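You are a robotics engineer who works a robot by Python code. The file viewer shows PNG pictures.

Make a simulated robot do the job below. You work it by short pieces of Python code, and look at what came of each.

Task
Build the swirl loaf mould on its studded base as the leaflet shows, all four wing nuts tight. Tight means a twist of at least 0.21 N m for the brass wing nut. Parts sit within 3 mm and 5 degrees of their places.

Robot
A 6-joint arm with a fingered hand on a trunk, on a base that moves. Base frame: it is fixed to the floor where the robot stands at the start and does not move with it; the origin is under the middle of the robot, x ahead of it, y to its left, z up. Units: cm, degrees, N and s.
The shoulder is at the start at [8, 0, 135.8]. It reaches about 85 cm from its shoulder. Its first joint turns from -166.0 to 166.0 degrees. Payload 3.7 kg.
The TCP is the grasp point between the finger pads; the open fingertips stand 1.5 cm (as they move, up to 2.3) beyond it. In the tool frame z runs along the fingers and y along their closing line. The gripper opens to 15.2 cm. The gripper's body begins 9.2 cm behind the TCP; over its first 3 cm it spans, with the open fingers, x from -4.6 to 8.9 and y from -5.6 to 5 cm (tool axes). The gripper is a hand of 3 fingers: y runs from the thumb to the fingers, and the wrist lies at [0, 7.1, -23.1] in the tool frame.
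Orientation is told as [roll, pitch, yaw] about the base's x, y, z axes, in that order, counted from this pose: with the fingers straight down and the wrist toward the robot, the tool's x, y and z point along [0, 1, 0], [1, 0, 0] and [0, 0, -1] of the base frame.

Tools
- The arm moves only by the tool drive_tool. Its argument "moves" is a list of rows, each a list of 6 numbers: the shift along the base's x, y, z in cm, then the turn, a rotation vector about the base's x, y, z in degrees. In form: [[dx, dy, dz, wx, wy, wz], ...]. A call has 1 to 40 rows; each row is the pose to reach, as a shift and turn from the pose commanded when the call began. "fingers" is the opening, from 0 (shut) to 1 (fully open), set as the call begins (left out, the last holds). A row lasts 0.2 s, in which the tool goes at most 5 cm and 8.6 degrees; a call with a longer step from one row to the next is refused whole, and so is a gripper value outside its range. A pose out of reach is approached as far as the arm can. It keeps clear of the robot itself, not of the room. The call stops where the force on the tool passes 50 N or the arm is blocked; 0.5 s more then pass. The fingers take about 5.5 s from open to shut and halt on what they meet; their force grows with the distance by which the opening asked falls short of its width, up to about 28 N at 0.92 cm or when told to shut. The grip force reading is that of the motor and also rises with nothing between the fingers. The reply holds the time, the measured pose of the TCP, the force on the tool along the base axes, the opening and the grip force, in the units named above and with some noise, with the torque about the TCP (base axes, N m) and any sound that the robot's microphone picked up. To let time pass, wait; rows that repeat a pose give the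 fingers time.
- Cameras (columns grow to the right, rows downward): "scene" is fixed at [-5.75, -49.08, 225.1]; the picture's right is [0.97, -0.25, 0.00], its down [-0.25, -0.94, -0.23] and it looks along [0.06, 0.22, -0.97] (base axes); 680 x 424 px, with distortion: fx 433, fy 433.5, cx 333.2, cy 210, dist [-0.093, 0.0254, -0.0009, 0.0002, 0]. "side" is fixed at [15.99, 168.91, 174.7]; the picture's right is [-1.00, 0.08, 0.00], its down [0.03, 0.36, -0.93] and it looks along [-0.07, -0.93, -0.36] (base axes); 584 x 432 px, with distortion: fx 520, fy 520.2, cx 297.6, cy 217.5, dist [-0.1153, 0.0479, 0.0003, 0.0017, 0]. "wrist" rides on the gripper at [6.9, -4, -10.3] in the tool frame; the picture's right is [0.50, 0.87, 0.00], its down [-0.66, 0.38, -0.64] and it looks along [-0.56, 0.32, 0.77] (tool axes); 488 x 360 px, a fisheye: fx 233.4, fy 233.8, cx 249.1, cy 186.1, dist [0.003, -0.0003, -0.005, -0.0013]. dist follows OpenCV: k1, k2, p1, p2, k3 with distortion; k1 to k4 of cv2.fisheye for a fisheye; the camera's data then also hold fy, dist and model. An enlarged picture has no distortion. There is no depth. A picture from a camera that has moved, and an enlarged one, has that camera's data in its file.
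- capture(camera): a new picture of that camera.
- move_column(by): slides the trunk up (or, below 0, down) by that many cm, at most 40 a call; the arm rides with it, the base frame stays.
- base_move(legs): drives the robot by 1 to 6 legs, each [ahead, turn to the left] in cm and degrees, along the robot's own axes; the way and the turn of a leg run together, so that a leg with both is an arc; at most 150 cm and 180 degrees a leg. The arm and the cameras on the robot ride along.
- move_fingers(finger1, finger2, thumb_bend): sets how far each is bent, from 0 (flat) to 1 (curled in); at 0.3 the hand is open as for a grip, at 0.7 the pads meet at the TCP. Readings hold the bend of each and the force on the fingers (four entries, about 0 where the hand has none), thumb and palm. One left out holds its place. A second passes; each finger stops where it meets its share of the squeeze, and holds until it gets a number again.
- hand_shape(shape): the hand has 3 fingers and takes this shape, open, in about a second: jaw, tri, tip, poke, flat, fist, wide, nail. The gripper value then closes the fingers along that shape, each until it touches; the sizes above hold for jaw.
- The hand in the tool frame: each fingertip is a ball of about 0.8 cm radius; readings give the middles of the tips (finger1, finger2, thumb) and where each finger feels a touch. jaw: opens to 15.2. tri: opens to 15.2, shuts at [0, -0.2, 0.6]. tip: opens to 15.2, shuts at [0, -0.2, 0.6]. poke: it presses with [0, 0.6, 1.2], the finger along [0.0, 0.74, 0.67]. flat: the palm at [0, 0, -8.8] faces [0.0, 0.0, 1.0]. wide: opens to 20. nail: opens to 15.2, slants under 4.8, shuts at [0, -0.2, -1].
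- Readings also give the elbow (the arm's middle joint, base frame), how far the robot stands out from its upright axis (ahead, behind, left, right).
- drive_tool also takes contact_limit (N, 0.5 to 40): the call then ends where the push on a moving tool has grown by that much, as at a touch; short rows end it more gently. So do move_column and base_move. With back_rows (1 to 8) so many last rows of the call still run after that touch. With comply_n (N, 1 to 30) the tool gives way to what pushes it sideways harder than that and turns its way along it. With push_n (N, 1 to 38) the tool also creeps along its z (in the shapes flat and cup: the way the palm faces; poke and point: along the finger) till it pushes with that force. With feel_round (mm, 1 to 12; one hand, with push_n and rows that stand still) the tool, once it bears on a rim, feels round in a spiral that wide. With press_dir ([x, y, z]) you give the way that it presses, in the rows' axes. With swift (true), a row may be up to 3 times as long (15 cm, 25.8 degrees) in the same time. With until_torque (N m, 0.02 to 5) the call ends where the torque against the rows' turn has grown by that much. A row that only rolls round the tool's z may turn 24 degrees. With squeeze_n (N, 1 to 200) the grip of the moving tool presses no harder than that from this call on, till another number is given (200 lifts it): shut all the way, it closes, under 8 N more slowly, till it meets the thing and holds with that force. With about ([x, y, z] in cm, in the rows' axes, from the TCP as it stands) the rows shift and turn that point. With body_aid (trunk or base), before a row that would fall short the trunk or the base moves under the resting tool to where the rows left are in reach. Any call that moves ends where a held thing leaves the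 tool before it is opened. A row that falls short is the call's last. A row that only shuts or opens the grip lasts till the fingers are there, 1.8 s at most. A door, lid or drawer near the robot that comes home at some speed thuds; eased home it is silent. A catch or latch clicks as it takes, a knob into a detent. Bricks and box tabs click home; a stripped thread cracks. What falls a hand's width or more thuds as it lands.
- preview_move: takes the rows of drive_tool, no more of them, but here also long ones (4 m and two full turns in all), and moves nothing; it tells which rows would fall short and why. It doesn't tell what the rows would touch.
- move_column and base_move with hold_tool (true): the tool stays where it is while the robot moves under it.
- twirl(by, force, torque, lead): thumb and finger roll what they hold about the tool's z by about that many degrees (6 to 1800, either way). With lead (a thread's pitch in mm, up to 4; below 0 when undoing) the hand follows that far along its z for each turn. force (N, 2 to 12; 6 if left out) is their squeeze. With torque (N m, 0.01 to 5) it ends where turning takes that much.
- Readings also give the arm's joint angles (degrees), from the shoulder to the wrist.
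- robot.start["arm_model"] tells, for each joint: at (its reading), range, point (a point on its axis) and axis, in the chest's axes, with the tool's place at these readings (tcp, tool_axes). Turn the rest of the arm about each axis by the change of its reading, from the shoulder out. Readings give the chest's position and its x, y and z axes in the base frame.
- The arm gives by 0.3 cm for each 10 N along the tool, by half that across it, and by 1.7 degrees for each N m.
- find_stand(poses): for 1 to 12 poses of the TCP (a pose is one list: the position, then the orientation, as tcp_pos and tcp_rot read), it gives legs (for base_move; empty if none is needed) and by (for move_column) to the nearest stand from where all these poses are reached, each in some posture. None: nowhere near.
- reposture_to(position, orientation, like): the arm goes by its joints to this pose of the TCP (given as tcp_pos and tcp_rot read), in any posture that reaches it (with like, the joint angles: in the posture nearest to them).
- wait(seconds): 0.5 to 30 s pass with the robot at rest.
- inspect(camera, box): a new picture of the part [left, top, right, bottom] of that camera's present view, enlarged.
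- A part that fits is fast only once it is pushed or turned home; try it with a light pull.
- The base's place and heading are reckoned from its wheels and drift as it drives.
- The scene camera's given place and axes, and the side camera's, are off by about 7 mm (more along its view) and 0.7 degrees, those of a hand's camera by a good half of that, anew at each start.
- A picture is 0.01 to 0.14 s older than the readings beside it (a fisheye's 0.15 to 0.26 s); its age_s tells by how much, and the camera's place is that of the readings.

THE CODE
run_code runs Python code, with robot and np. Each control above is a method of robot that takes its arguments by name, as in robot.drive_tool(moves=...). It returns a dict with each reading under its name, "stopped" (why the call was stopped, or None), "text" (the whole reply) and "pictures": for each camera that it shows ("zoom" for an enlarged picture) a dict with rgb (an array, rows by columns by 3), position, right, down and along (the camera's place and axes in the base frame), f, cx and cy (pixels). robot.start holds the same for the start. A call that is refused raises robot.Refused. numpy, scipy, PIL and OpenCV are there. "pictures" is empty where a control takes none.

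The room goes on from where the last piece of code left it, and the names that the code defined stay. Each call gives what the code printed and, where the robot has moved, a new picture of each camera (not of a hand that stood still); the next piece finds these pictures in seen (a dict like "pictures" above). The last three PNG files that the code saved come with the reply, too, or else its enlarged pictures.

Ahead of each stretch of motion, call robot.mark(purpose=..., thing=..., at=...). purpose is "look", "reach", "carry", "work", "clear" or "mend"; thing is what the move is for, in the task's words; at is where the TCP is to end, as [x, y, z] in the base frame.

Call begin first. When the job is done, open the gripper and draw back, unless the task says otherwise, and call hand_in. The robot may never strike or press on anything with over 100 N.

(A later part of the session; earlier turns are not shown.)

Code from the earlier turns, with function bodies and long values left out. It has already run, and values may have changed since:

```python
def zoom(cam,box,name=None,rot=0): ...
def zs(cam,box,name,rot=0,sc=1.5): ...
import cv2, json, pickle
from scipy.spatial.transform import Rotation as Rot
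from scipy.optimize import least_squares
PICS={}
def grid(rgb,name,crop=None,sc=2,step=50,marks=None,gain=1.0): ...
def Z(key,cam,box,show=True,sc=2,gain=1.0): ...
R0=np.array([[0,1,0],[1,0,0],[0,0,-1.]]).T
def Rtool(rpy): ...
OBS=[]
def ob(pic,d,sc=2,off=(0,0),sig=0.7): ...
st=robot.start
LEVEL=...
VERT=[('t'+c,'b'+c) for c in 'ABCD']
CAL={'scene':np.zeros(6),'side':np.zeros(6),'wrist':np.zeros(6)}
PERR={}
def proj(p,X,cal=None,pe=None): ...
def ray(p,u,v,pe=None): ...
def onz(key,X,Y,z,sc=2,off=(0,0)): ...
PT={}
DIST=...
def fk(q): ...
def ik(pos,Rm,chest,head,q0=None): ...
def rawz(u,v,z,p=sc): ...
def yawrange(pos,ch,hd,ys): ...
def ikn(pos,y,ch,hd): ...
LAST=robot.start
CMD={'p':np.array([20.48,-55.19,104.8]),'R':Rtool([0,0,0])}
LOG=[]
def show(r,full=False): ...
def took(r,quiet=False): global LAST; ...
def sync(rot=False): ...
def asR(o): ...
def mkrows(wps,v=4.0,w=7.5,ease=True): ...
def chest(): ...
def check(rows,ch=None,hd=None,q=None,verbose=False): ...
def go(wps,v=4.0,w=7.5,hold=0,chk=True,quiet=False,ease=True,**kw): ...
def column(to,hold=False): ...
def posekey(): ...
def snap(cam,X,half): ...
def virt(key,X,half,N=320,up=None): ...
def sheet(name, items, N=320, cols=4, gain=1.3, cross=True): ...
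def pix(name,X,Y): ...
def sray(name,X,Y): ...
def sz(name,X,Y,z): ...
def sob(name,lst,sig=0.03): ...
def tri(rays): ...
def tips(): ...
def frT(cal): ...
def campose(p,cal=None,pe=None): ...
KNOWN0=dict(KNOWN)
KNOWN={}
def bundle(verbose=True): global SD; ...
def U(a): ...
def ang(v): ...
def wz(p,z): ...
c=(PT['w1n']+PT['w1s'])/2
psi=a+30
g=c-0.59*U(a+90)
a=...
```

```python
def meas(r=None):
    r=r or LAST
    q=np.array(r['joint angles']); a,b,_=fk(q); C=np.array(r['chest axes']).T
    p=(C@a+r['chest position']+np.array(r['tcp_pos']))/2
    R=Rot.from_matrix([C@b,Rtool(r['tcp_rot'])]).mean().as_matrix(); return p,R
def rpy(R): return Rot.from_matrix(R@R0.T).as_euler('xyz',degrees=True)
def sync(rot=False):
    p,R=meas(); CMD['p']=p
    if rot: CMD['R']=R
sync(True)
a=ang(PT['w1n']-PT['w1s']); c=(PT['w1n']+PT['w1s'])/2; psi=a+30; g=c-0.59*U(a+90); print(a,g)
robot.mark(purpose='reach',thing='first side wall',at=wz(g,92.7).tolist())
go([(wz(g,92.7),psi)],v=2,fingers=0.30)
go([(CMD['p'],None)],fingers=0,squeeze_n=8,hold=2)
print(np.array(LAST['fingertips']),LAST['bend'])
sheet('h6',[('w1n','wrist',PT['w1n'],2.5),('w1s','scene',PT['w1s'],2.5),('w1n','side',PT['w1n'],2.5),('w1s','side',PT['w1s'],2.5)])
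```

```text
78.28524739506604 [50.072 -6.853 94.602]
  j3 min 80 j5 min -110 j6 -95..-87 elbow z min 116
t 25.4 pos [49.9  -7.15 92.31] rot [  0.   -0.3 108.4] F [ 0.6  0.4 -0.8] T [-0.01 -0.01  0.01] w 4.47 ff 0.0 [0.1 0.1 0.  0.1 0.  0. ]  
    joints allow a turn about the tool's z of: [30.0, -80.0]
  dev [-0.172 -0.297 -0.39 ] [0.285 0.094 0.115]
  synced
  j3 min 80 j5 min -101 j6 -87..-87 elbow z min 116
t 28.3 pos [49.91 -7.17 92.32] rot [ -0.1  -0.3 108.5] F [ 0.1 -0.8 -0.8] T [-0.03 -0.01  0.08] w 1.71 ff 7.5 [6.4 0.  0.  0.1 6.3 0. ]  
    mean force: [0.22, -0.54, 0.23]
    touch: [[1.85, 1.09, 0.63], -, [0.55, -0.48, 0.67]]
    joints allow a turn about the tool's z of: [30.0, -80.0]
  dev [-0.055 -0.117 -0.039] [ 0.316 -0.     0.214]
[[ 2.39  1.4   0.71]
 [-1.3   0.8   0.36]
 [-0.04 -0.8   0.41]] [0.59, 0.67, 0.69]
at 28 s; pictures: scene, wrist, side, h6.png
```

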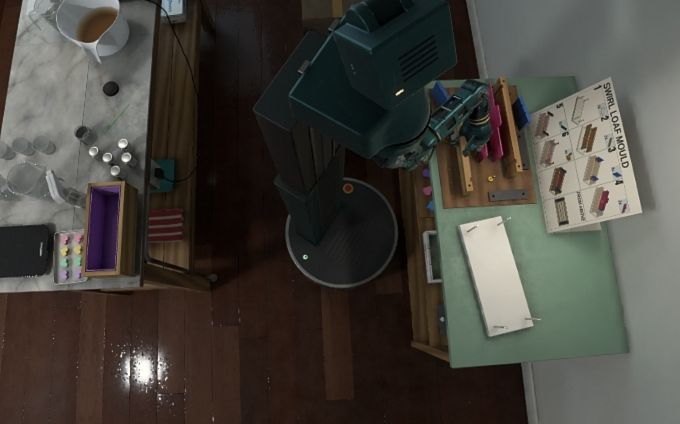

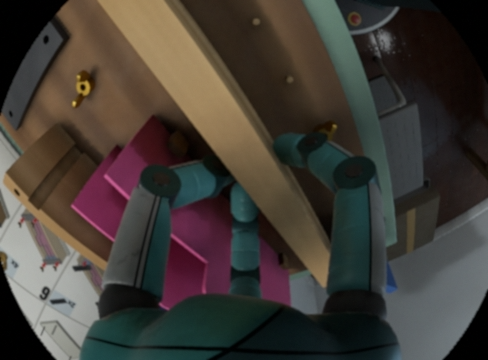

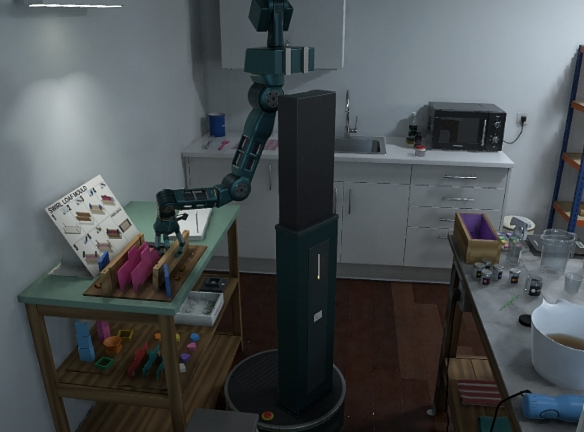

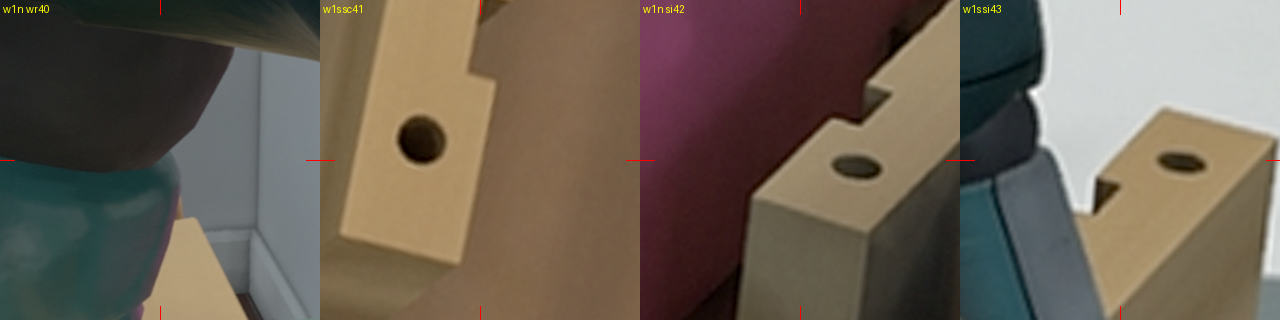

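```python
robot.mark(purpose='mend',thing='first side wall',at=CMD['p'].tolist())
def fr(r): return float((2*r-1.6)/15.2)
def fing():
    t=np.array(LAST['fingertips']); print('  r',np.hypot(t[:,0],t[:,1]),'z',t[:,2],LAST['bend'])
go([(CMD['p'],None)],fingers=fr(2.25),hold=3); fing()
sheet('h6',[('w1s','scene',PT['w1s'],2.5),('w1n','side',PT['w1n'],2.5),('w1s','side',PT['w1s'],2.5),('w1','side',PT['w1n']-[0,0,4],6)])
```

```text
j3 min 80 j5 min -101 j6 -87..-87 elbow z min 116
t 30.2 pos [49.92 -7.16 92.34] rot [ -0.1  -0.3 108.2] F [1.3 0.1 0.5] T [-0.01  0.03  0.  ] w 2.96 ff 1.8 [3.5 3.  0.1 0.  1.  0.1]  
    mean force: [0.38, -0.34, -0.3]
    touch: [[1.4, 0.83, 0.58], [-1.23, 1.33, 0.48], [0.58, -1.8, 0.57]]
    joints allow a turn about the tool's z of: [30.0, -80.0]
  dev [-0.045 -0.107 -0.019] [ 0.316 -0.001 -0.086]
  r [2.264 1.979 2.07 ] z [0.61 0.49 0.54] [0.62, 0.64, 0.62]
at 30 s; pictures: scene, wrist, side, h6.png
```

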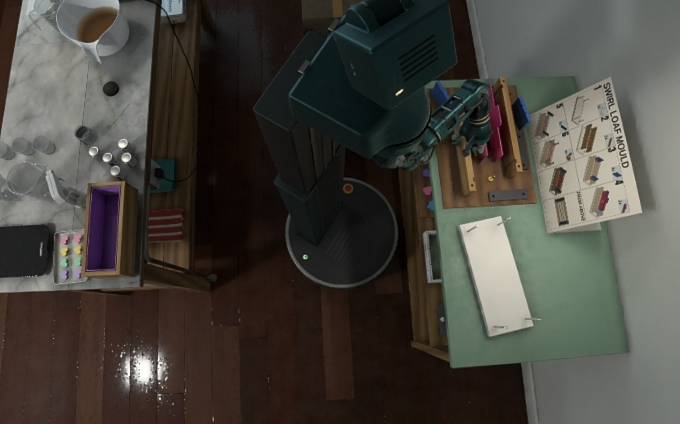

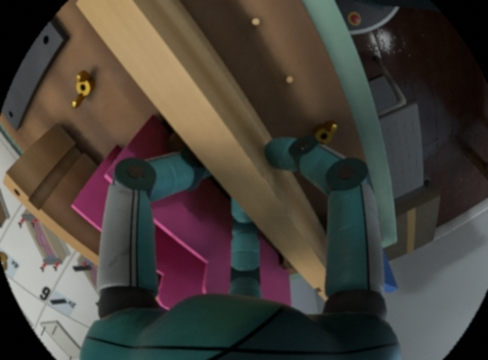

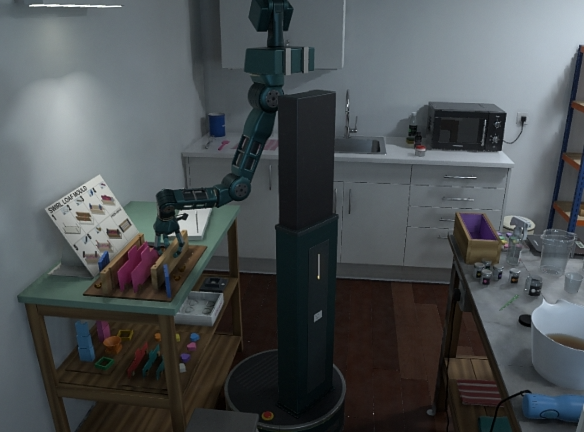

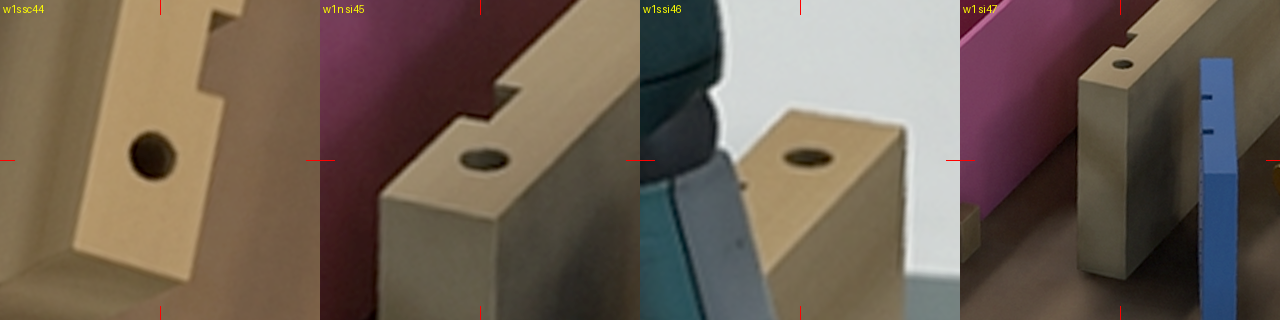

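```python
robot.mark(purpose='reach',thing='first side wall',at=CMD['p'].tolist())
go([(CMD['p'],None)],fingers=fr(1.88),squeeze_n=200,hold=2); fing()
sheet('h6',[('w1s','scene',PT['w1s'],2.5),('w1n','side',PT['w1n'],2.5),('w1s','side',PT['w1s'],2.5),('w1','side',PT['w1n']-[0,0,4],6)])
```

```text
j3 min 80 j5 min -101 j6 -87..-87 elbow z min 116
t 31.5 pos [49.93 -7.18 92.36] rot [ -0.1  -0.2 108.1] F [1.9 0.4 0.3] T [ 0.   -0.02 -0.1 ] w 2.61 ff 16.0 [16.6 13.8  0.1  0.1  3.4  0. ]  
    mean force: [0.66, 0.37, 0.07]
    touch: [[1.75, 1.03, 0.6], [-0.35, 0.79, 0.89], [0.57, -0.77, 0.03]]
    joints allow a turn about the tool's z of: [30.0, -80.0]
  dev [-0.035 -0.127  0.001] [ 0.221 -0.033 -0.185]
  r [2.548 1.029 1.   ] z [0.73 0.18 0.18] [0.61, 0.7, 0.65]
at 32 s; pictures: scene, wrist, side, h6.png
```

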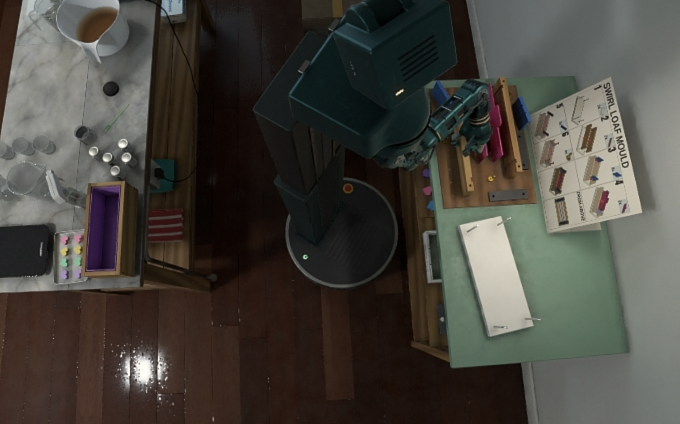

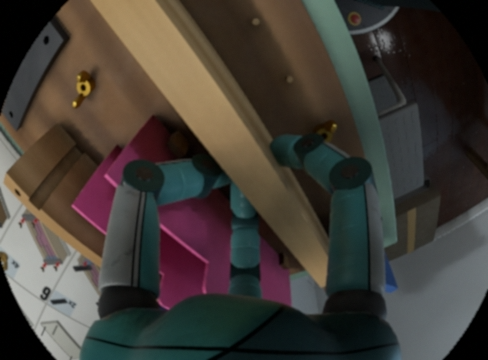

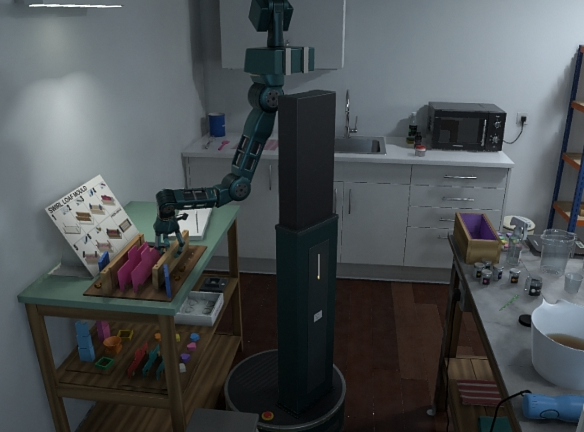

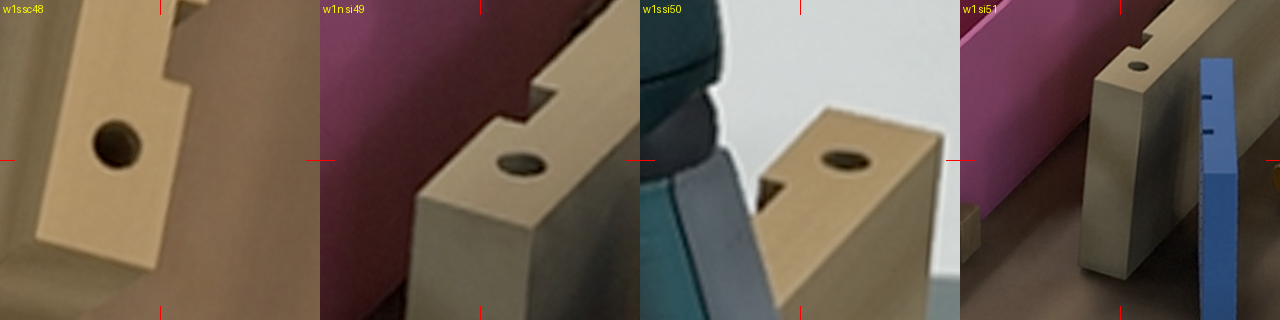

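```python
sync(True)
robot.mark(purpose='carry',thing='first side wall',at=[42.4,-50.6,94.0])
p0=CMD['p'].copy()
go([(p0+[0.2,0,2],None),(p0+U(258)*5+[0.4,0,6],111)],v=2.0,w=4,hold=2); fing(); print(LAST['joint angles'])
def hand_pts(P,pose0,pose1): return (np.array(P)-pose0[0])@pose0[1]@pose1[1].T+pose1[0]
W=hand_pts([PT['w1n']+[-.6,.1,0],PT['w1s']+[-.6,.1,0],PT['w1n']-[0,0,8],PT['w1s']-[0,0,8]],(p0,Rtool([0,0,108.2])),meas())
sheet('h6',[('s','scene',W[1],3),('n','side',W[0],3),('s','side',W[1],3),('n','side',(W[0]+W[2])/2,6)])
```

```text
j3 min 82 j5 min -107 j6 -104..-88 elbow z min 115
t 33.6 pos [ 49.28 -11.89  98.58] rot [  0.2  -0.6 111.1] F [ 0.1 -0.7 -3.1] T [-0.02 -0.05  0.03] w 2.72 ff 16.7 [15.8 10.6  0.   0.   4.9  0. ]  
    mean force: [-0.27, -0.03, -3.14]
    touch: [[1.85, 1.01, 0.69], [-0.28, 0.73, 0.68], [0.49, -0.83, 0.1]]
    joints allow a turn about the tool's z of: [10.0, -70.0]
  dev [-0.102  0.138  0.211] [0.488 0.402 0.101]
  r [2.591 0.923 1.041] z [0.76 0.13 0.  ] [0.6, 0.71, 0.65]
[-67.1, 13.2, 0.0, 98.9, -41.7, -107.1, -104.4]
at 34 s; pictures: scene, wrist, side, h6.png
```

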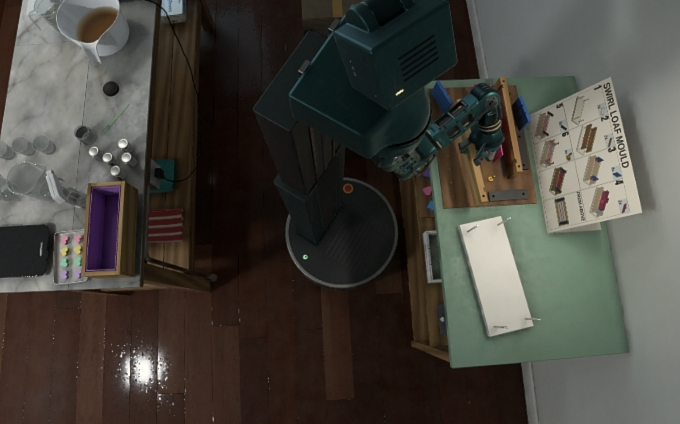

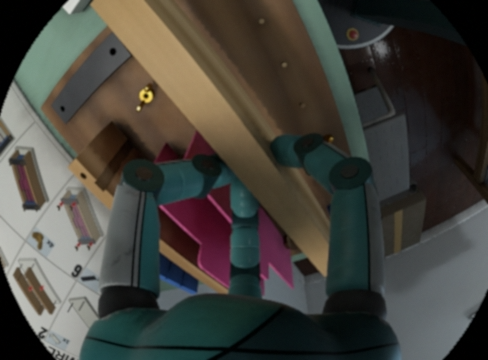

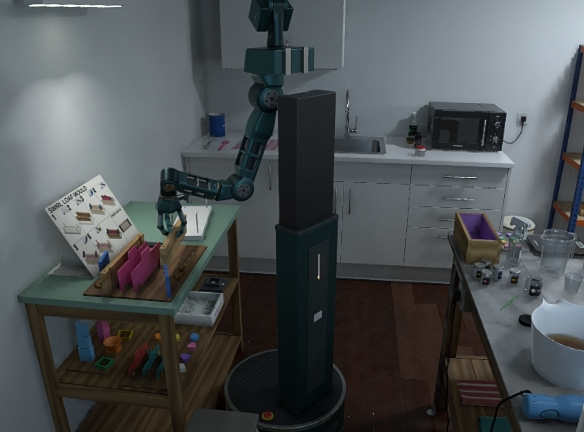

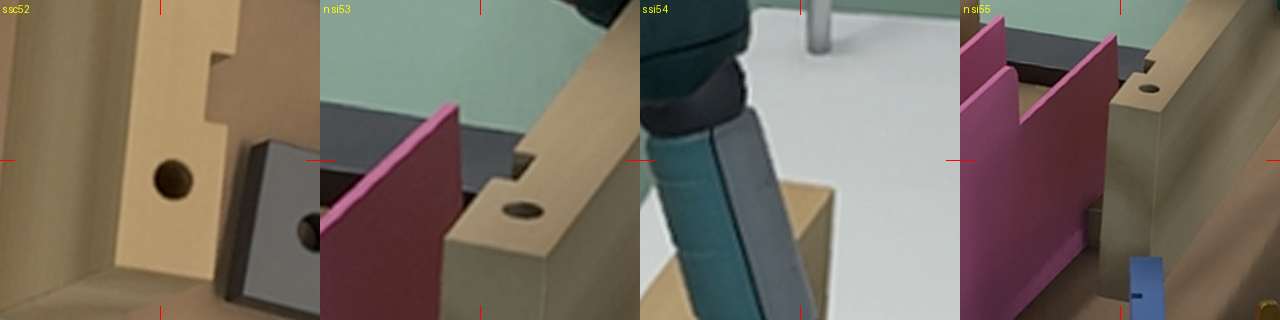

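```python
from scipy.ndimage import map_coordinates, gaussian_filter
def prism(poly,z0,z1):
    # counter-clockwise polygon in xy, extruded; edges with the normals of both faces
    E=[];n=len(poly);P=np.array(poly,float)
    N=[np.r_[(P[(i+1)%n]-P[i])[::-1]*[1,-1],0] for i in range(n)]; N=[v/np.linalg.norm(v) for v in N]
    for i in range(n):
        a,b=P[i],P[(i+1)%n]
        E.append((np.r_[a,z1],np.r_[b,z1],N[i],np.array([0,0,1.]))); E.append((np.r_[a,z0],np.r_[b,z0],N[i],np.array([0,0,-1.])))
        if np.cross(N[i-1],N[i])[2]>0: E.append((np.r_[a,z0],np.r_[a,z1],N[i-1],N[i]))
    return E
def circle(c,r,n=12):
    t=np.linspace(0,2*np.pi,n+1); P=np.array(c)+r/np.cos(np.pi/n)*np.c_[np.cos(t),np.sin(t),0*t]; z=np.array([0,0,1.])
    return [(P[i],P[i+1],z,z) for i in range(n)]
def samples(E,step=.5):
    S=[]
    for a,b,n1,n2 in E:
        L=np.linalg.norm(b-a); n=max(1,min(int(L/.25),int(L/step)+3))
        for t in (np.arange(n)+.5)/n: S.append(np.r_[a+(b-a)*t,(b-a)/L,n1,n2])
    return np.array(S)
def ap(T,P): return np.array(P,float)@T[1].T+T[0]
def dT(T,x): return T[0]+x[:3],cv2.Rodrigues(np.radians(x[3:6]))[0]@T[1]
def pnp(T,name,lst):
    rs=[(np.array(m,float),)+sray(name,X,Y) for m,X,Y in lst]
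    s=least_squares(lambda x:np.concatenate([np.cross(ap(dT(T,x),m)-o,d) for m,o,d in rs]+[x*.003]),np.zeros(6))
    print('pnp',s.x,'rms',np.sqrt(np.mean(s.fun**2))); return dT(T,s.x)
def find_edges(key,S,T,rng,pe=None,minG=2.0):
    p=PICS[key]; o,R=campose(p,None,pe); P=ap(T,S[:,:3]); V=o-P; D=np.linalg.norm(V,axis=1); V=V/D[:,None]
    vis=(np.sum(S[:,6:9]@T[1].T*V,1)>.03)|(np.sum(S[:,9:12]@T[1].T*V,1)>.03)
    tw=S[:,3:6]@T[1].T; nw=np.cross(tw,V); ln=np.linalg.norm(nw,axis=1); vis&=ln>.15; nw=nw/np.maximum(ln,1e-6)[:,None]
    vis&=((P-o)@R)[:,2]>0.2*D
    ts=np.linspace(-rng,rng,41); H,W=p['rgb'].shape[:2]
    uv=proj(p,P[:,None]+ts[None,:,None]*nw[:,None],None,pe)
    vis&=(uv[...,0].min(1)>2)&(uv[...,0].max(1)<W-3)&(uv[...,1].min(1)>2)&(uv[...,1].max(1)<H-3)
    I=np.where(vis)[0]
    if len(I)==0: return []
    if '_g' not in p: p['_g']=gaussian_filter(p['rgb'].astype(np.float32),(.7,.7,0))
    prof=0
    for s_ in (-.06,0,.06):
        uv=proj(p,(P[I]+s_*tw[I])[:,None]+ts[None,:,None]*nw[I][:,None],None,pe)
        prof=prof+np.stack([map_coordinates(p['_g'][...,c],[uv[...,1],uv[...,0]],order=3,mode='nearest') for c in range(3)],-1)/3
    pxs=np.linalg.norm(uv[:,1]-uv[:,0],axis=1)
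    G=np.linalg.norm(np.gradient(prof,axis=1),axis=2)/pxs[:,None]; out=[]
    for j,i in enumerate(I):
        g=G[j]; c=[k for k in range(1,40) if g[k]>=g[k-1] and g[k]>g[k+1] and g[k]>minG]
        if not c: continue
        k=max(c,key=lambda k:g[k]**.6*np.exp(-.5*(ts[k]/(.6*rng))**2))
        t=ts[k]+(ts[1]-ts[0])*.5*(g[k-1]-g[k+1])/(g[k-1]-2*g[k]+g[k+1])
        Q=P[i]+t*nw[i]; n=np.cross(tw[i],o-Q); n/=np.linalg.norm(n)
        out.append((i,Q,n,o))
    return out
def efit(T,S,keys,rngs=(.3,.2,.12,.12),wprior=(.06,.1),verbose=True,prior=None,fixed=None):
    # pose of a part from edges; the wrist camera's pose may give a little; fixed: (samples, pose) of known things
    pe=np.zeros(6); T0=T; x=np.zeros(12)
    for rng in rngs:
        Tc=dT(T0,x); pe=x[6:].copy(); data=[]
        for k in keys:
            w=PICS[k]['cam']=='wrist'
            for S_,T_,fx in [(S,Tc,False)]+([(fixed[0],fixed[1],True)] if (fixed and w) else []):
                f=find_edges(k,S_,T_,rng,pe if w else None)
                if f: data.append((k,w,fx,S_[[a[0] for a in f],:3],np.array([a[2] for a in f]),f[0][3]))
        def parts(x):
            T1=dT(T0,x); r=[]; Rw=cv2.Rodrigues(np.radians(x[9:]-pe[3:]))[0]
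            for k,w,fx,M,n,o in data:
                P=ap(fixed[1] if fx else T1,M)
                r.append(np.sum((P-o-(x[6:9]-pe[:3]))*(n@Rw.T),1) if w else np.sum((P-o)*n,1))
            return r
        pr=np.r_[prior if prior is not None else [3,3,3,10,10,10],[wprior[0]/3]*3,[wprior[1]/3]*3]
        sg=max(.025,rng/5)
        def res(x):
            r=np.concatenate(parts(x))/sg; return np.r_[np.sign(r)*np.sqrt(np.log1p(r*r)),x/pr]
        x=least_squares(res,x).x
    if verbose:
        print('efit',x[:6],'wrist',x[6:],' '.join('%s%s:%d/%d(%.3f)'%(d[0],'f' if d[2] else '',(abs(r)<.04).sum(),len(r),np.median(abs(r))) for d,r in zip(data,parts(x))))
    for k in keys:
        if PICS[k]['cam']=='wrist' and not any(PICS[o[0]].get('pose')==PICS[k]['pose'] for o in OBS): PERR[PICS[k]['pose']]=x[6:].copy()
    return dT(T0,x)
def vispts(key,S,T):
    o,R=campose(PICS[key]); P=ap(T,S[:,:3]); V=o-P
    return P[(np.sum(S[:,6:9]@T[1].T*V,1)>0)|(np.sum(S[:,9:12]@T[1].T*V,1)>0)]
def Rz(a): return Rot.from_euler('z',a,degrees=True).as_matrix()
def desc(T): 
    e=Rot.from_matrix(T[1]).as_euler('xyz',degrees=True); return 'pos %s roll %.2f pitch %.2f yaw %.2f'%(T[0],*e)
nrm=np.linalg.norm
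HL=nrm(PT['w1n']-PT['w1s'])/2; WL=nrm(PT['w1c0']-PT['w1c3'])/2; print(HL,WL,nrm(PT['w1c0']-PT['w1c1']),nrm(PT['w2c2']-PT['w2c3']),PT['w1n'][2]-PT['trSE'][2])
TW1_0=((PT['w1n']+PT['w1s'])/2,Rz(ang(PT['w1n']-PT['w1s'])))
def inv(T,P): return (np.array(P)-T[0])@T[1]
print(inv(TW1_0,[sz('h4',*u,PT['w1n'][2]) for u in [(227,187),(198,191),(217,238),(250,235)]]))
print(inv(TW1_0,[onz('s2',*u,PT['w1n'][2]) for u in [(557,505),(538,505),(532,459),(550,457)]]))
```

```text
15.406326790076397 17.177563867500506 1.9916060152472974 1.9629601393808445 8.096472622422041
[[14.103 -0.939 -0.002]
 [14.082 -0.475 -0.002]
 [12.816 -0.49  -0.002]
 [12.796 -0.989 -0.002]]
[[-14.197  -0.99   -0.002]
 [-14.168  -0.473  -0.002]
 [-12.854  -0.482  -0.002]
 [-12.824  -0.98   -0.002]]
at 34 s; pictures: none, as the robot has not moved
```

```python
WT=0.985; WH=8.09; g0,g1,gd=12.83,14.15,-0.48
WALL=prism([(-WL,-WT),(-g1,-WT),(-g1,gd),(-g0,gd),(-g0,-WT),(g0,-WT),(g0,gd),(g1,gd),(g1,-WT),(WL,-WT),(WL,WT),(-WL,WT)],-WH,0)+circle((HL,0,0),.385)+circle((-HL,0,0),.385)
SW=samples(WALL)
T=((W[0]+W[1])/2,Rz(81))
T=pnp(T,'h6',[((-HL,0,0),173,179),((-WL,WT,0),115,264),((-WL,-WT,0),213,280),((HL,0,0),523,209),((WL,WT,0),546,257),((WL,-WT,0),444,236),((-WL,WT,0),834,189),((WL,-WT,-WH),1099,296)])
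print(desc(T))
def partsheet(name,T,S,views,fit=True,N=400,cols=3,**kw):
    keys=[c if c in PICS else snap(c,ap(T,m),h) for c,m,h in views]
    if fit: T=efit(T,S,keys,**kw)
    sheet(name,[('',k,ap(T,v[1]),v[2],vispts(k,S,T)) for k,v in zip(keys,views)],N=N,cols=cols,cross=False)
    print(desc(T)); return T
T=partsheet('h7',T,SW,[('scene',(-13,0,-3),6),('side',(14,0,-4),6),('wrist',(-5,0,-3),8)])
```

```text
pnp [-0.036 -0.059 -1.043  0.452 -2.997  3.123] rms 0.015540991838890822
pos [ 48.197 -11.518  99.744] roll -2.91 pitch -0.84 yaw 84.14
efit [-0.017 -0.005  0.012 -0.184 -0.73  -0.069] wrist [ 0.009  0.027 -0.003 -0.008  0.02  -0.016] sc56:154/170(0.007) si57:249/274(0.008) wr58:157/213(0.018)
pos [ 48.18  -11.523  99.756] roll -3.66 pitch -0.73 yaw 84.09
at 34 s; pictures: h7.png
```

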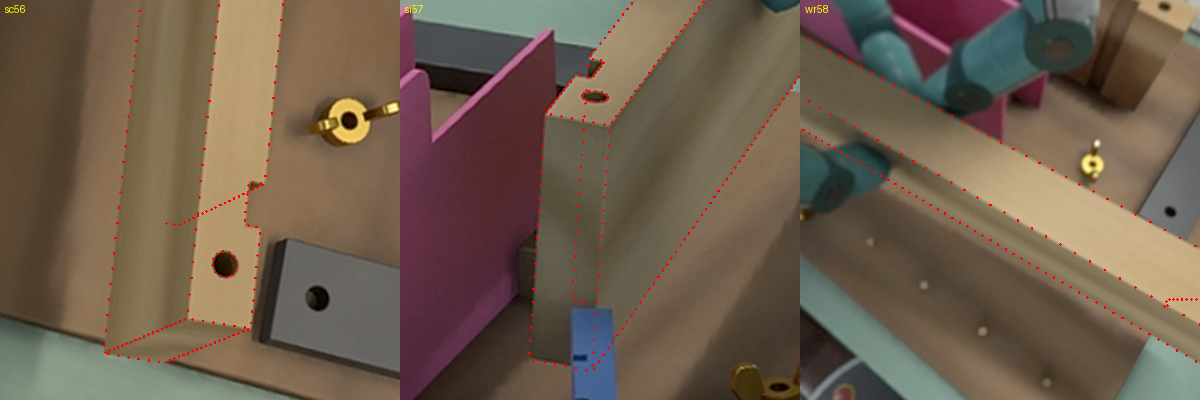

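```python
took(robot.wait(seconds=0.5)); fing()
T=partsheet('h7',T,SW,[('scene',(-13,0,-3),6),('side',(14,0,-4),6),('wrist',(-5,0,-3),8)])
```

```text
t 34.1 pos [ 49.3  -11.88  98.58] rot [  0.2  -0.6 111.1] F [ 0.3  0.9 -4.3] T [-0.07  0.   -0.04] w 2.63 ff 14.8 [16.5 10.6  0.   0.   5.7  0. ]  
    mean force: [0.0, 0.26, -3.81]
    touch: [[1.91, 1.15, 0.69], [-0.23, 0.68, 0.71], [0.51, -0.75, 0.14]]
  r [2.591 0.923 1.041] z [0.76 0.13 0.  ] [0.6, 0.71, 0.65]
efit [ 0.007 -0.001  0.008  0.277  0.003 -0.158] wrist [-0.006  0.046 -0.035  0.056  0.017 -0.126] sc59:155/172(0.007) si60:244/282(0.009) wr61:173/205(0.014)
pos [ 48.187 -11.524  99.764] roll -3.63 pitch -1.00 yaw 83.93
at 34 s; pictures: scene, wrist, side, h7.png
```

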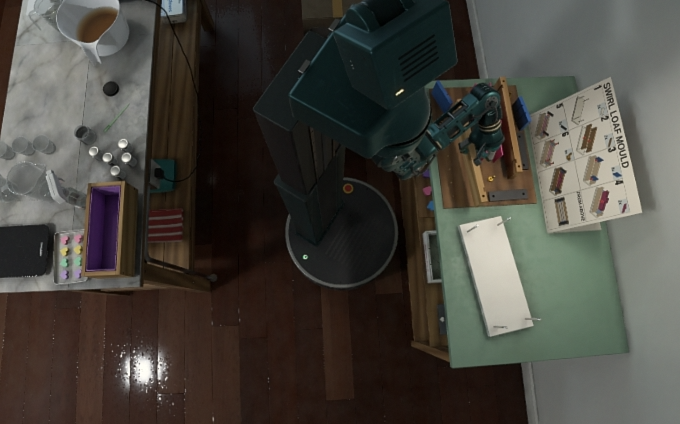

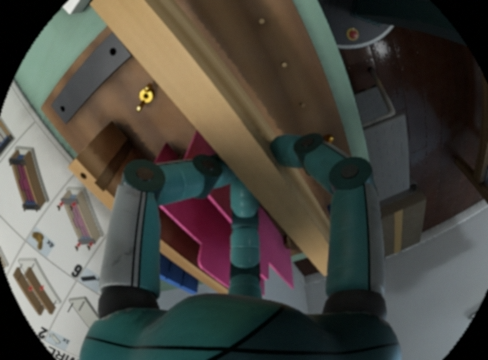

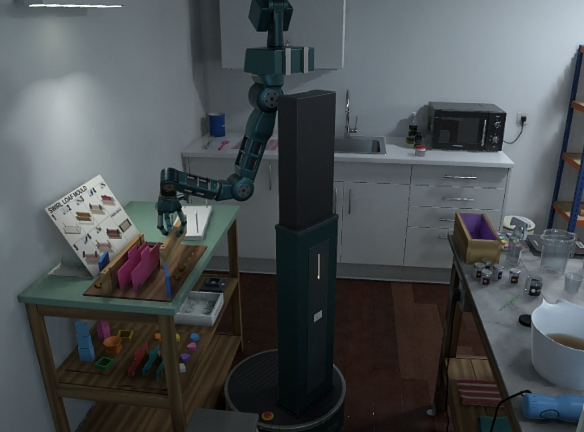

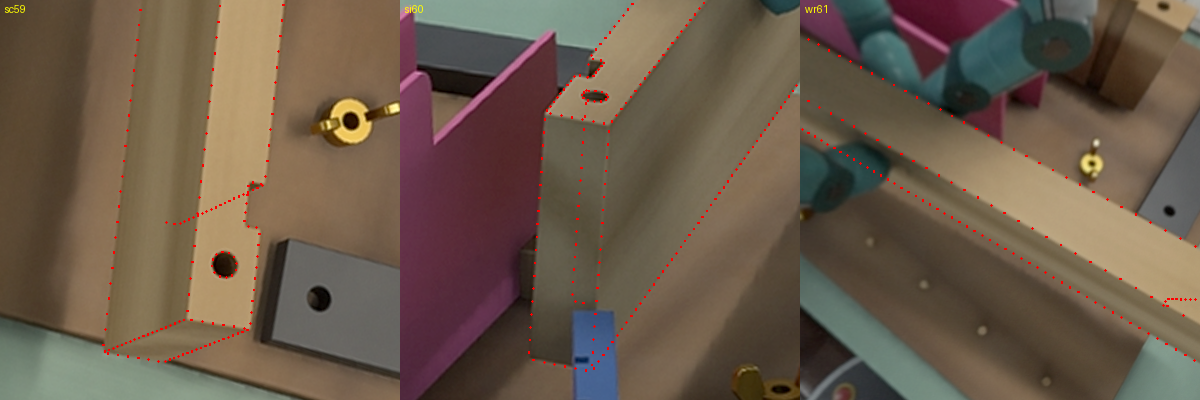

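```python
def hand_for(Tnow,Tgoal,H=None):
    H=H or (CMD['p'],CMD['R']); Rd=Tgoal[1]@Tnow[1].T
    return Tgoal[0]+Rd@(H[0]-Tnow[0]),Rd@H[1]
ZS=PT['tA'][2]; ZB=PT['bA'][2]
def wallgoal(a,b,zb): return (wz((PT['t'+a]+PT['t'+b])/2,zb+WH),Rz(ang(PT['t'+a]-PT['t'+b])))
Tg=wallgoal('A','C',ZS+0.8); hp,hR=hand_for(T,Tg); print(hp,rpy(hR))
robot.mark(purpose='carry',thing='first side wall',at=(hp-[0,0,11]).tolist())
go([((50.3,-24,104),117),((47.5,-42,107.3),hR),(hp,hR)],v=2.6,w=3,hold=3); fing()
T=partsheet('h7',Tg,SW,[('scene',(-13,0,-5),6),('side',(14,0,-5),6),('wrist',(-5,0,-3),8),('scene',(13,0,-5),6),('side',(-14,0,-5),6),('wrist',(14,0,-8),5)],rngs=(.8,.5,.3,.2,.12,.12))
print(desc(Tg))
```

```text
[ 42.56  -50.773 105.959] [  3.685  -0.759 114.413]
  j3 min 101 j5 min -106 j6 -163..-107 elbow z min 115
t 38.4 pos [ 42.66 -50.5  106.2 ] rot [  3.5  -0.8 114.5] F [-0.5 -0.3 -3.9] T [ 0.   -0.01  0.  ] w 2.67 ff 15.6 [16.  11.   0.   0.   5.   0.1]  
    mean force: [-0.17, -0.28, -3.26]
    touch: [[1.83, 1.09, 0.72], [-0.26, 0.64, 0.74], [0.51, -0.79, 0.1]]
    joints allow a turn about the tool's z of: [60.0, -10.0]
  dev [0.1   0.273 0.241] [ 0.114 -0.152  0.085]
  synced
  r [2.591 0.923 1.041] z [0.76 0.13 0.  ] [0.6, 0.71, 0.65]
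efit [-0.176 -0.247  0.082 -0.119 -0.326  0.257] wrist [-0.297  0.044 -0.106  0.037  0.162 -0.084] sc62:124/134(0.018) si63:289/329(0.009) wr64:178/205(0.019) sc65:67/99(0.035) si66:290/323(0.016) wr67:54/61(0.010)
pos [ 41.252 -50.567 107.505] roll -0.33 pitch 0.10 yaw 87.59
pos [ 41.429 -50.321 107.422] roll 0.00 pitch 0.00 yaw 87.33
at 38 s; pictures: scene, wrist, side, h7.png
```

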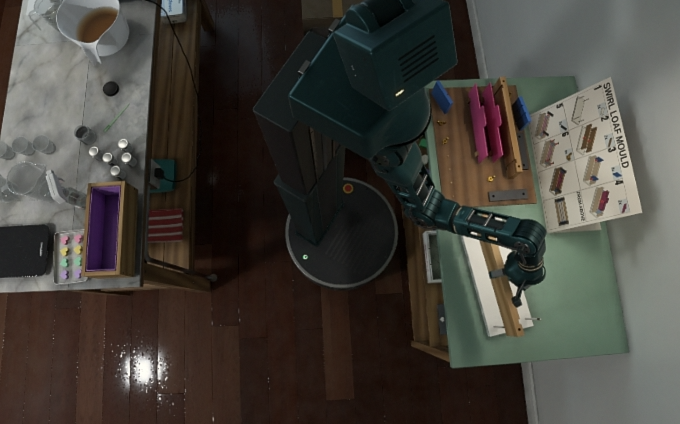

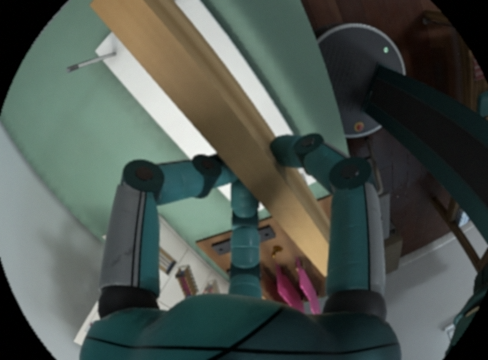

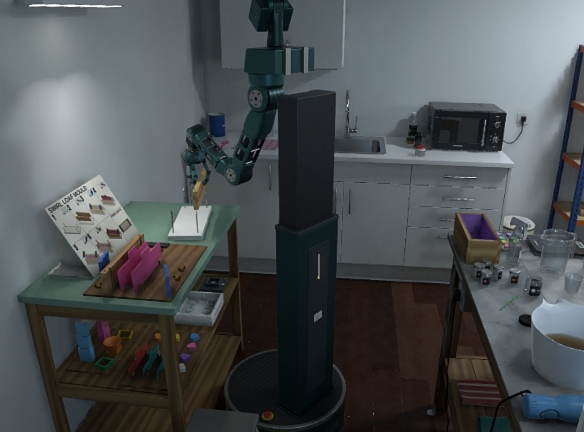

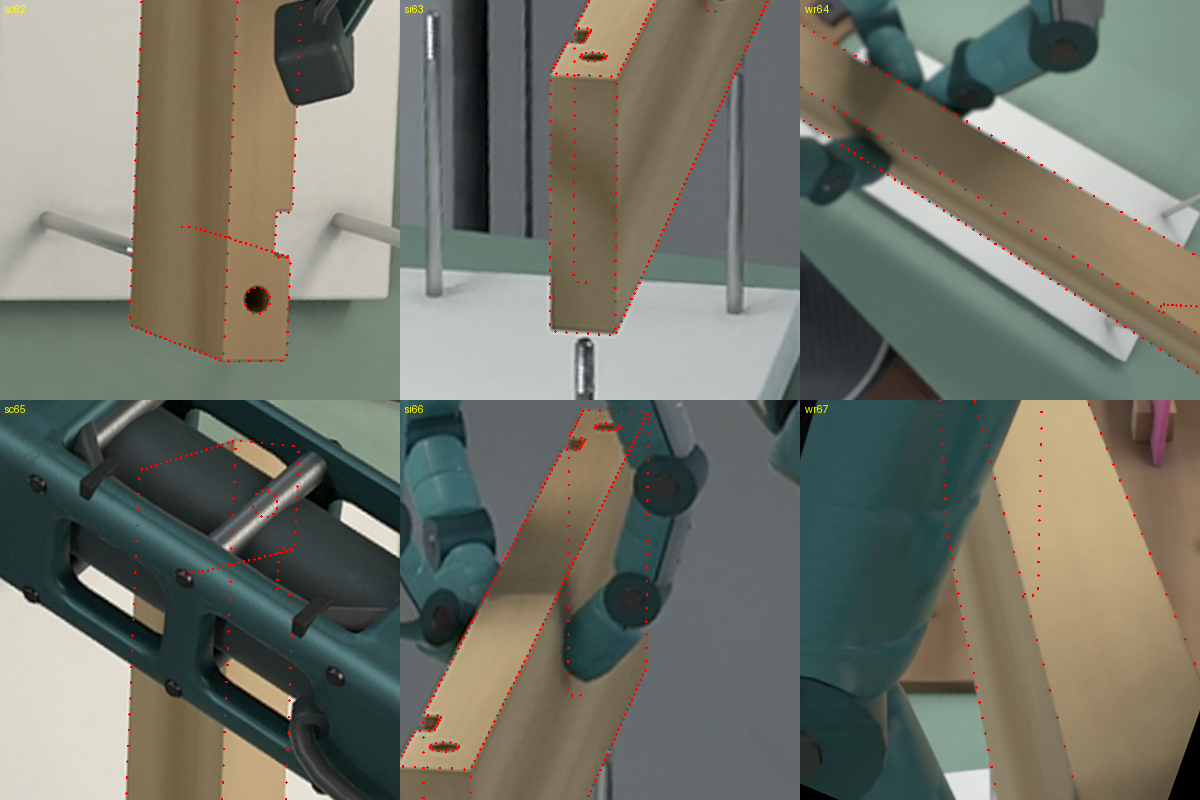

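```python
PERR.pop('P38.40',None);PERR.pop('P34.10',None)
sheet('h8',[(n,'wrist',PT[n],2.5) for n in ['tD','bD','kD','r1a','r1b','n3','trSE','p1s']]+[(n,'wr61',PT[n],2.5) for n in ['n3','r1a','w2s']]+[('kC','wr64',PT['kC'],2.5)])
```

```text
at 38 s; pictures: h8.png
```

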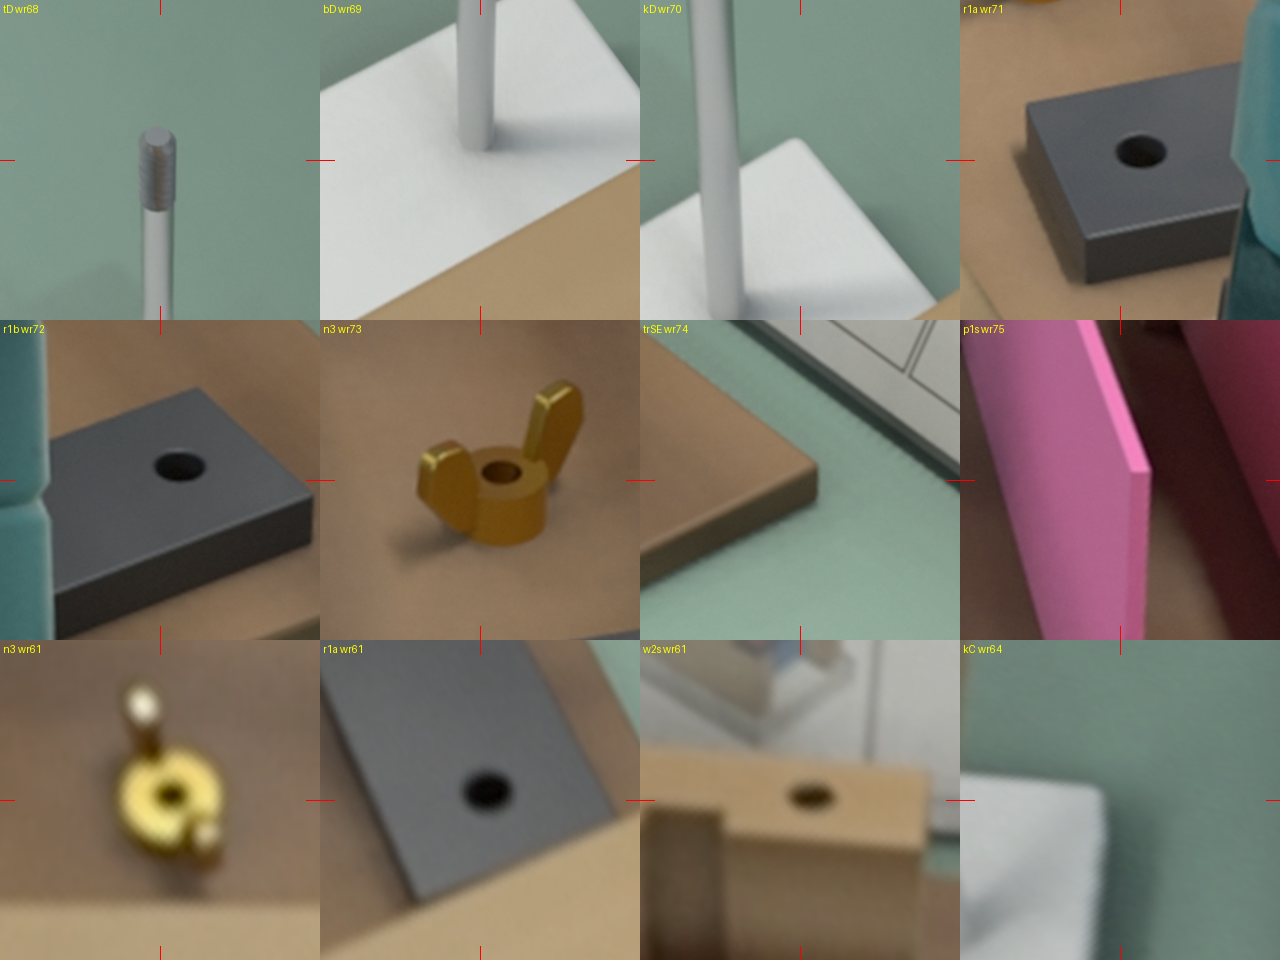

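```python
sob('h8',[('tD',157.5,136),('bD',476.5,138),('kD',797,135),('r1a',1141,151),('r1c0',1025,103),('r1c3',1087,238),('r1b',180,466.5),('r1c1',198,387),('r1c2',313,497),('n3',501.5,471.5),('trSE',820,464),('p1s',1141,471)])
sob('h8',[('n3',171,795),('r1a',488,791),('w2s',812,796),('kC',1106,787)],sig=.05)
PPRI={'P5.30':8,'P24.20':8,'P21.40':2}
def bundle(verbose=True):
    names=sorted({o[1] for o in OBS}); idx={n:i for i,n in enumerate(names)}
    for n in names:
        if n not in PT:
            o=[o for o in OBS if o[1]==n][0]; c,d=ray(PICS[o[0]],o[2],o[3]); PT[n]=KNOWN.get(n,c+d*(90-c[2])/d[2])
    cams=['scene','side','wrist','fr']
    pri={'scene':[.5,.5,.9,.5,.5,.5],'side':[.5,.5,.9,.5,.5,.5],'wrist':[.35,.35,.7,.4,.4,.4],'fr':[2,2,.03,.03,.03,2]}
    pics=sorted({o[0] for o in OBS}); wp=sorted({PICS[k].get('pose',k) for k in pics if PICS[k]['cam']=='wrist'})
    grp={}
    for o in OBS: grp.setdefault(PICS[o[0]].get('pose',PICS[o[0]]['cam']),[]).append(o)
    arr={g:(PICS[v[0][0]],np.array([idx[o[1]] for o in v]),np.array([[(o[2]-PICS[o[0]]['cx'])/PICS[o[0]]['f'],(o[3]-PICS[o[0]]['cy'])/PICS[o[0]]['f']] for o in v]),np.array([o[4]/PICS[o[0]]['f'] for o in v])) for g,v in grp.items()}
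    x0=np.concatenate([CAL[c] for c in cams]+[PERR.get(k,np.zeros(6)) for k in wp]+[PT[n] for n in names])
    n0=24+6*len(wp)
    def un(x): return {c:x[6*i:6*i+6] for i,c in enumerate(cams)},{k:x[24+6*i:30+6*i] for i,k in enumerate(wp)},x[n0:].reshape(-1,3)
    def res(x):
        cal,pe,P=un(x); r=[]
        for g,(p,i,uv,s) in arr.items():
            o,R=campose(p,cal,pe.get(g)); q=(P[i]-o)@R; r.append(((q[:,:2]/q[:,2:]-uv)/s[:,None]).ravel())
        for c in cams: r.append(cal[c]/pri[c])
        for k in wp: r.append(pe[k]/np.array([.04,.04,.04,.07,.07,.07])/PPRI.get(k,1))
        for g in LEVEL:
            z=np.array([P[idx[n],2] for n in g if n in idx]); r.append((z-z.mean())/.015)
        for a,b in VERT:
            if a in idx and b in idx: r.append((P[idx[a],:2]-P[idx[b],:2])/.01)
        A,t=frT(cal)
        for n,v in KNOWN0.items(): r.append((P[idx[n]]-A@v-t)/.1)
        for n,v in KNOWN.items():
            if n in idx: r.append((P[idx[n]]-v)/.06)
        for a,b,c,d in DIST: r.append([(np.linalg.norm(P[idx[a]]-P[idx[b]])-np.linalg.norm(P[idx[c]]-P[idx[d]]))/.01])
        return np.concatenate(r)
    s=least_squares(res,x0,loss='soft_l1',f_scale=2)
    cal,pe,P=un(s.x); CAL.update({k:v.copy() for k,v in cal.items()}); PERR.update(pe)
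    for n in names: PT[n]=P[idx[n]].copy()
    sd=np.sqrt(np.diag(np.linalg.pinv(s.jac.T@s.jac)))
    global SD; SD={n:sd[n0+3*idx[n]:n0+3*idx[n]+3] for n in names}
    if verbose:
        print('cost',s.cost,len(s.fun)-len(x0)); 
        for i,c in enumerate(cams): print(c,CAL[c],sd[6*i:6*i+6])
        for k in wp: print(k,pe[k])
        for o in OBS:
            e=proj(PICS[o[0]],PT[o[1]],None,PERR.get(PICS[o[0]].get('pose',o[0])))-o[2:4]
            if np.linalg.norm(e)>2.2*o[4]: print('  res',o[0],o[1],e,round(o[4],1))
bundle()
for n in ['tA','tB','tC','tD','bA','w1n','w1s','n3']: print(n,PT[n],SD[n])
print(nrm(PT['tA']-PT['tC']))
```

```text
cost 39.297228391161624 259
scene [ 0.255 -0.069 -0.05   0.075 -0.197 -0.22 ] [0.193 0.194 0.248 0.068 0.086 0.105]
side [ 0.25  -0.327 -1.413 -0.251 -0.059 -0.147] [0.406 0.2   0.457 0.043 0.098 0.067]
wrist [ 0.353  0.034 -0.835 -0.17  -0.147  0.015] [0.099 0.112 0.125 0.083 0.101 0.094]
fr [-0.252  0.173  0.017 -0.001  0.006 -0.216] [0.153 0.163 0.03  0.028 0.03  0.122]
P0 [ 0.002  0.007  0.029 -0.012 -0.017 -0.006]
P21.40 [ 0.096 -0.002 -0.016 -0.026 -0.095 -0.034]
P24.20 [-0.036 -0.219  0.185 -0.152  0.053  0.032]
P34.10 [ 0.    -0.015  0.011 -0.019 -0.008 -0.01 ]
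P38.40 [-0.021  0.019 -0.043  0.005  0.03   0.028]
P5.30 [-0.062 -0.182  0.288 -0.005  0.098 -0.542]
tA [ 42.36  -34.882  98.51 ] [0.115 0.108 0.12 ]
tB [ 52.792 -35.312  98.512] [0.118 0.111 0.119]
tC [ 41.094 -65.564  98.511] [0.131 0.122 0.12 ]
tD [ 51.526 -65.995  98.517] [0.132 0.124 0.12 ]
bA [ 42.359 -34.882  88.305] [0.115 0.109 0.124]
w1n [52.576  8.309 94.592] [0.149 0.138 0.121]
w1s [ 46.497 -21.791  94.596] [0.121 0.116 0.121]
n3 [ 56.112 -19.668  87.508] [0.124 0.117 0.126]
30.708613571370307
at 38 s; pictures: none, as the robot has not moved
```

```python
def models():
    global HL,WL,WT,WH,SW,ZS,ZB,KS,g0,g1,gd
    HL=nrm(PT['tA']-PT['tC'])/2; KS=HL/15.4063; WL=17.178*KS; WT=.985*KS; WH=8.09*KS; g0,g1,gd=12.83*KS,14.15*KS,-.48*KS
    S=samples(prism([(-WL,-WT),(-g1,-WT),(-g1,gd),(-g0,gd),(-g0,-WT),(g0,-WT),(g0,gd),(g1,gd),(g1,-WT),(WL,-WT),(WL,WT),(-WL,WT)],-WH,0)+circle((HL,0,0),.385)+circle((-HL,0,0),.385))
    ing=(abs(S[:,0])>g0-.01)&(abs(S[:,0])<g1+.01)&(S[:,1]<0)&(S[:,2]<-.01); S[ing,6:]=[0,-1,0,0,-1,0]; SW=S
    ZS=PT['tA'][2]; ZB=PT['bA'][2]
models()
T=(T[0]+[.3,.1,0],T[1])
Ta=efit(T,SW,['sc62','si63','si66'],rngs=(.3,.2,.12,.1,.1)); print(desc(Ta))
Tb=efit(Ta,SW,['sc62','si63','si66','wr64','wr67'],rngs=(.2,.12,.1,.1)); print(desc(Tb))
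print(desc(wallgoal('A','C',ZS+.8)))
def holes(T,a,b): print('  hole-stud N',ap(T,(HL,0,-WH))-PT['t'+a],'S',ap(T,(-HL,0,-WH))-PT['t'+b])
holes(Ta,'A','C');holes(Tb,'A','C')
T34=efit((np.array([48.25,-11.5,99.74]),Rot.from_euler('xyz',[-3.63,-1,84.2],degrees=True).as_matrix()),SW,['sc59','si60'])
for T_,r in [(T34,LOG[-2]),(Ta,LOG[-1])]:
    H=meas(r); print(inv(H,T_[0]),Rot.from_matrix(H[1].T@T_[1]).as_euler('xyz',degrees=True))
```

```text
efit [-0.007 -0.003 -0.039 -0.01  -0.023  0.279] wrist [0. 0. 0. 0. 0. 0.] sc62:116/130(0.020) si63:276/301(0.008) si66:279/302(0.015)
pos [ 41.546 -50.47  107.466] roll -0.35 pitch 0.11 yaw 87.87
efit [ 0.005 -0.004 -0.006  0.015  0.015  0.018] wrist [-0.102 -0.012 -0.004  0.005  0.047 -0.103] sc62:110/130(0.023) si63:277/302(0.008) si66:280/303(0.015) wr64:167/190(0.015) wr67:54/59(0.011)
pos [ 41.55  -50.474 107.46 ] roll -0.34 pitch 0.10 yaw 87.89
pos [ 41.727 -50.223 107.373] roll 0.00 pitch 0.00 yaw 87.64
  hole-stud N [-0.194 -0.262  0.863] S [-0.07  -0.267  0.923]
  hole-stud N [-0.196 -0.264  0.861] S [-0.063 -0.269  0.913]
efit [ 0.014 -0.015 -0.006  0.017 -0.001  0.013] wrist [0. 0. 0. 0. 0. 0.] sc59:147/164(0.007) si60:238/266(0.007)
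[ 0.924  0.752 -1.188] [175.966   0.598 116.853]
[ 1.071  0.552 -1.195] [176.111   0.688 116.656]
at 38 s; pictures: none, as the robot has not moved
```

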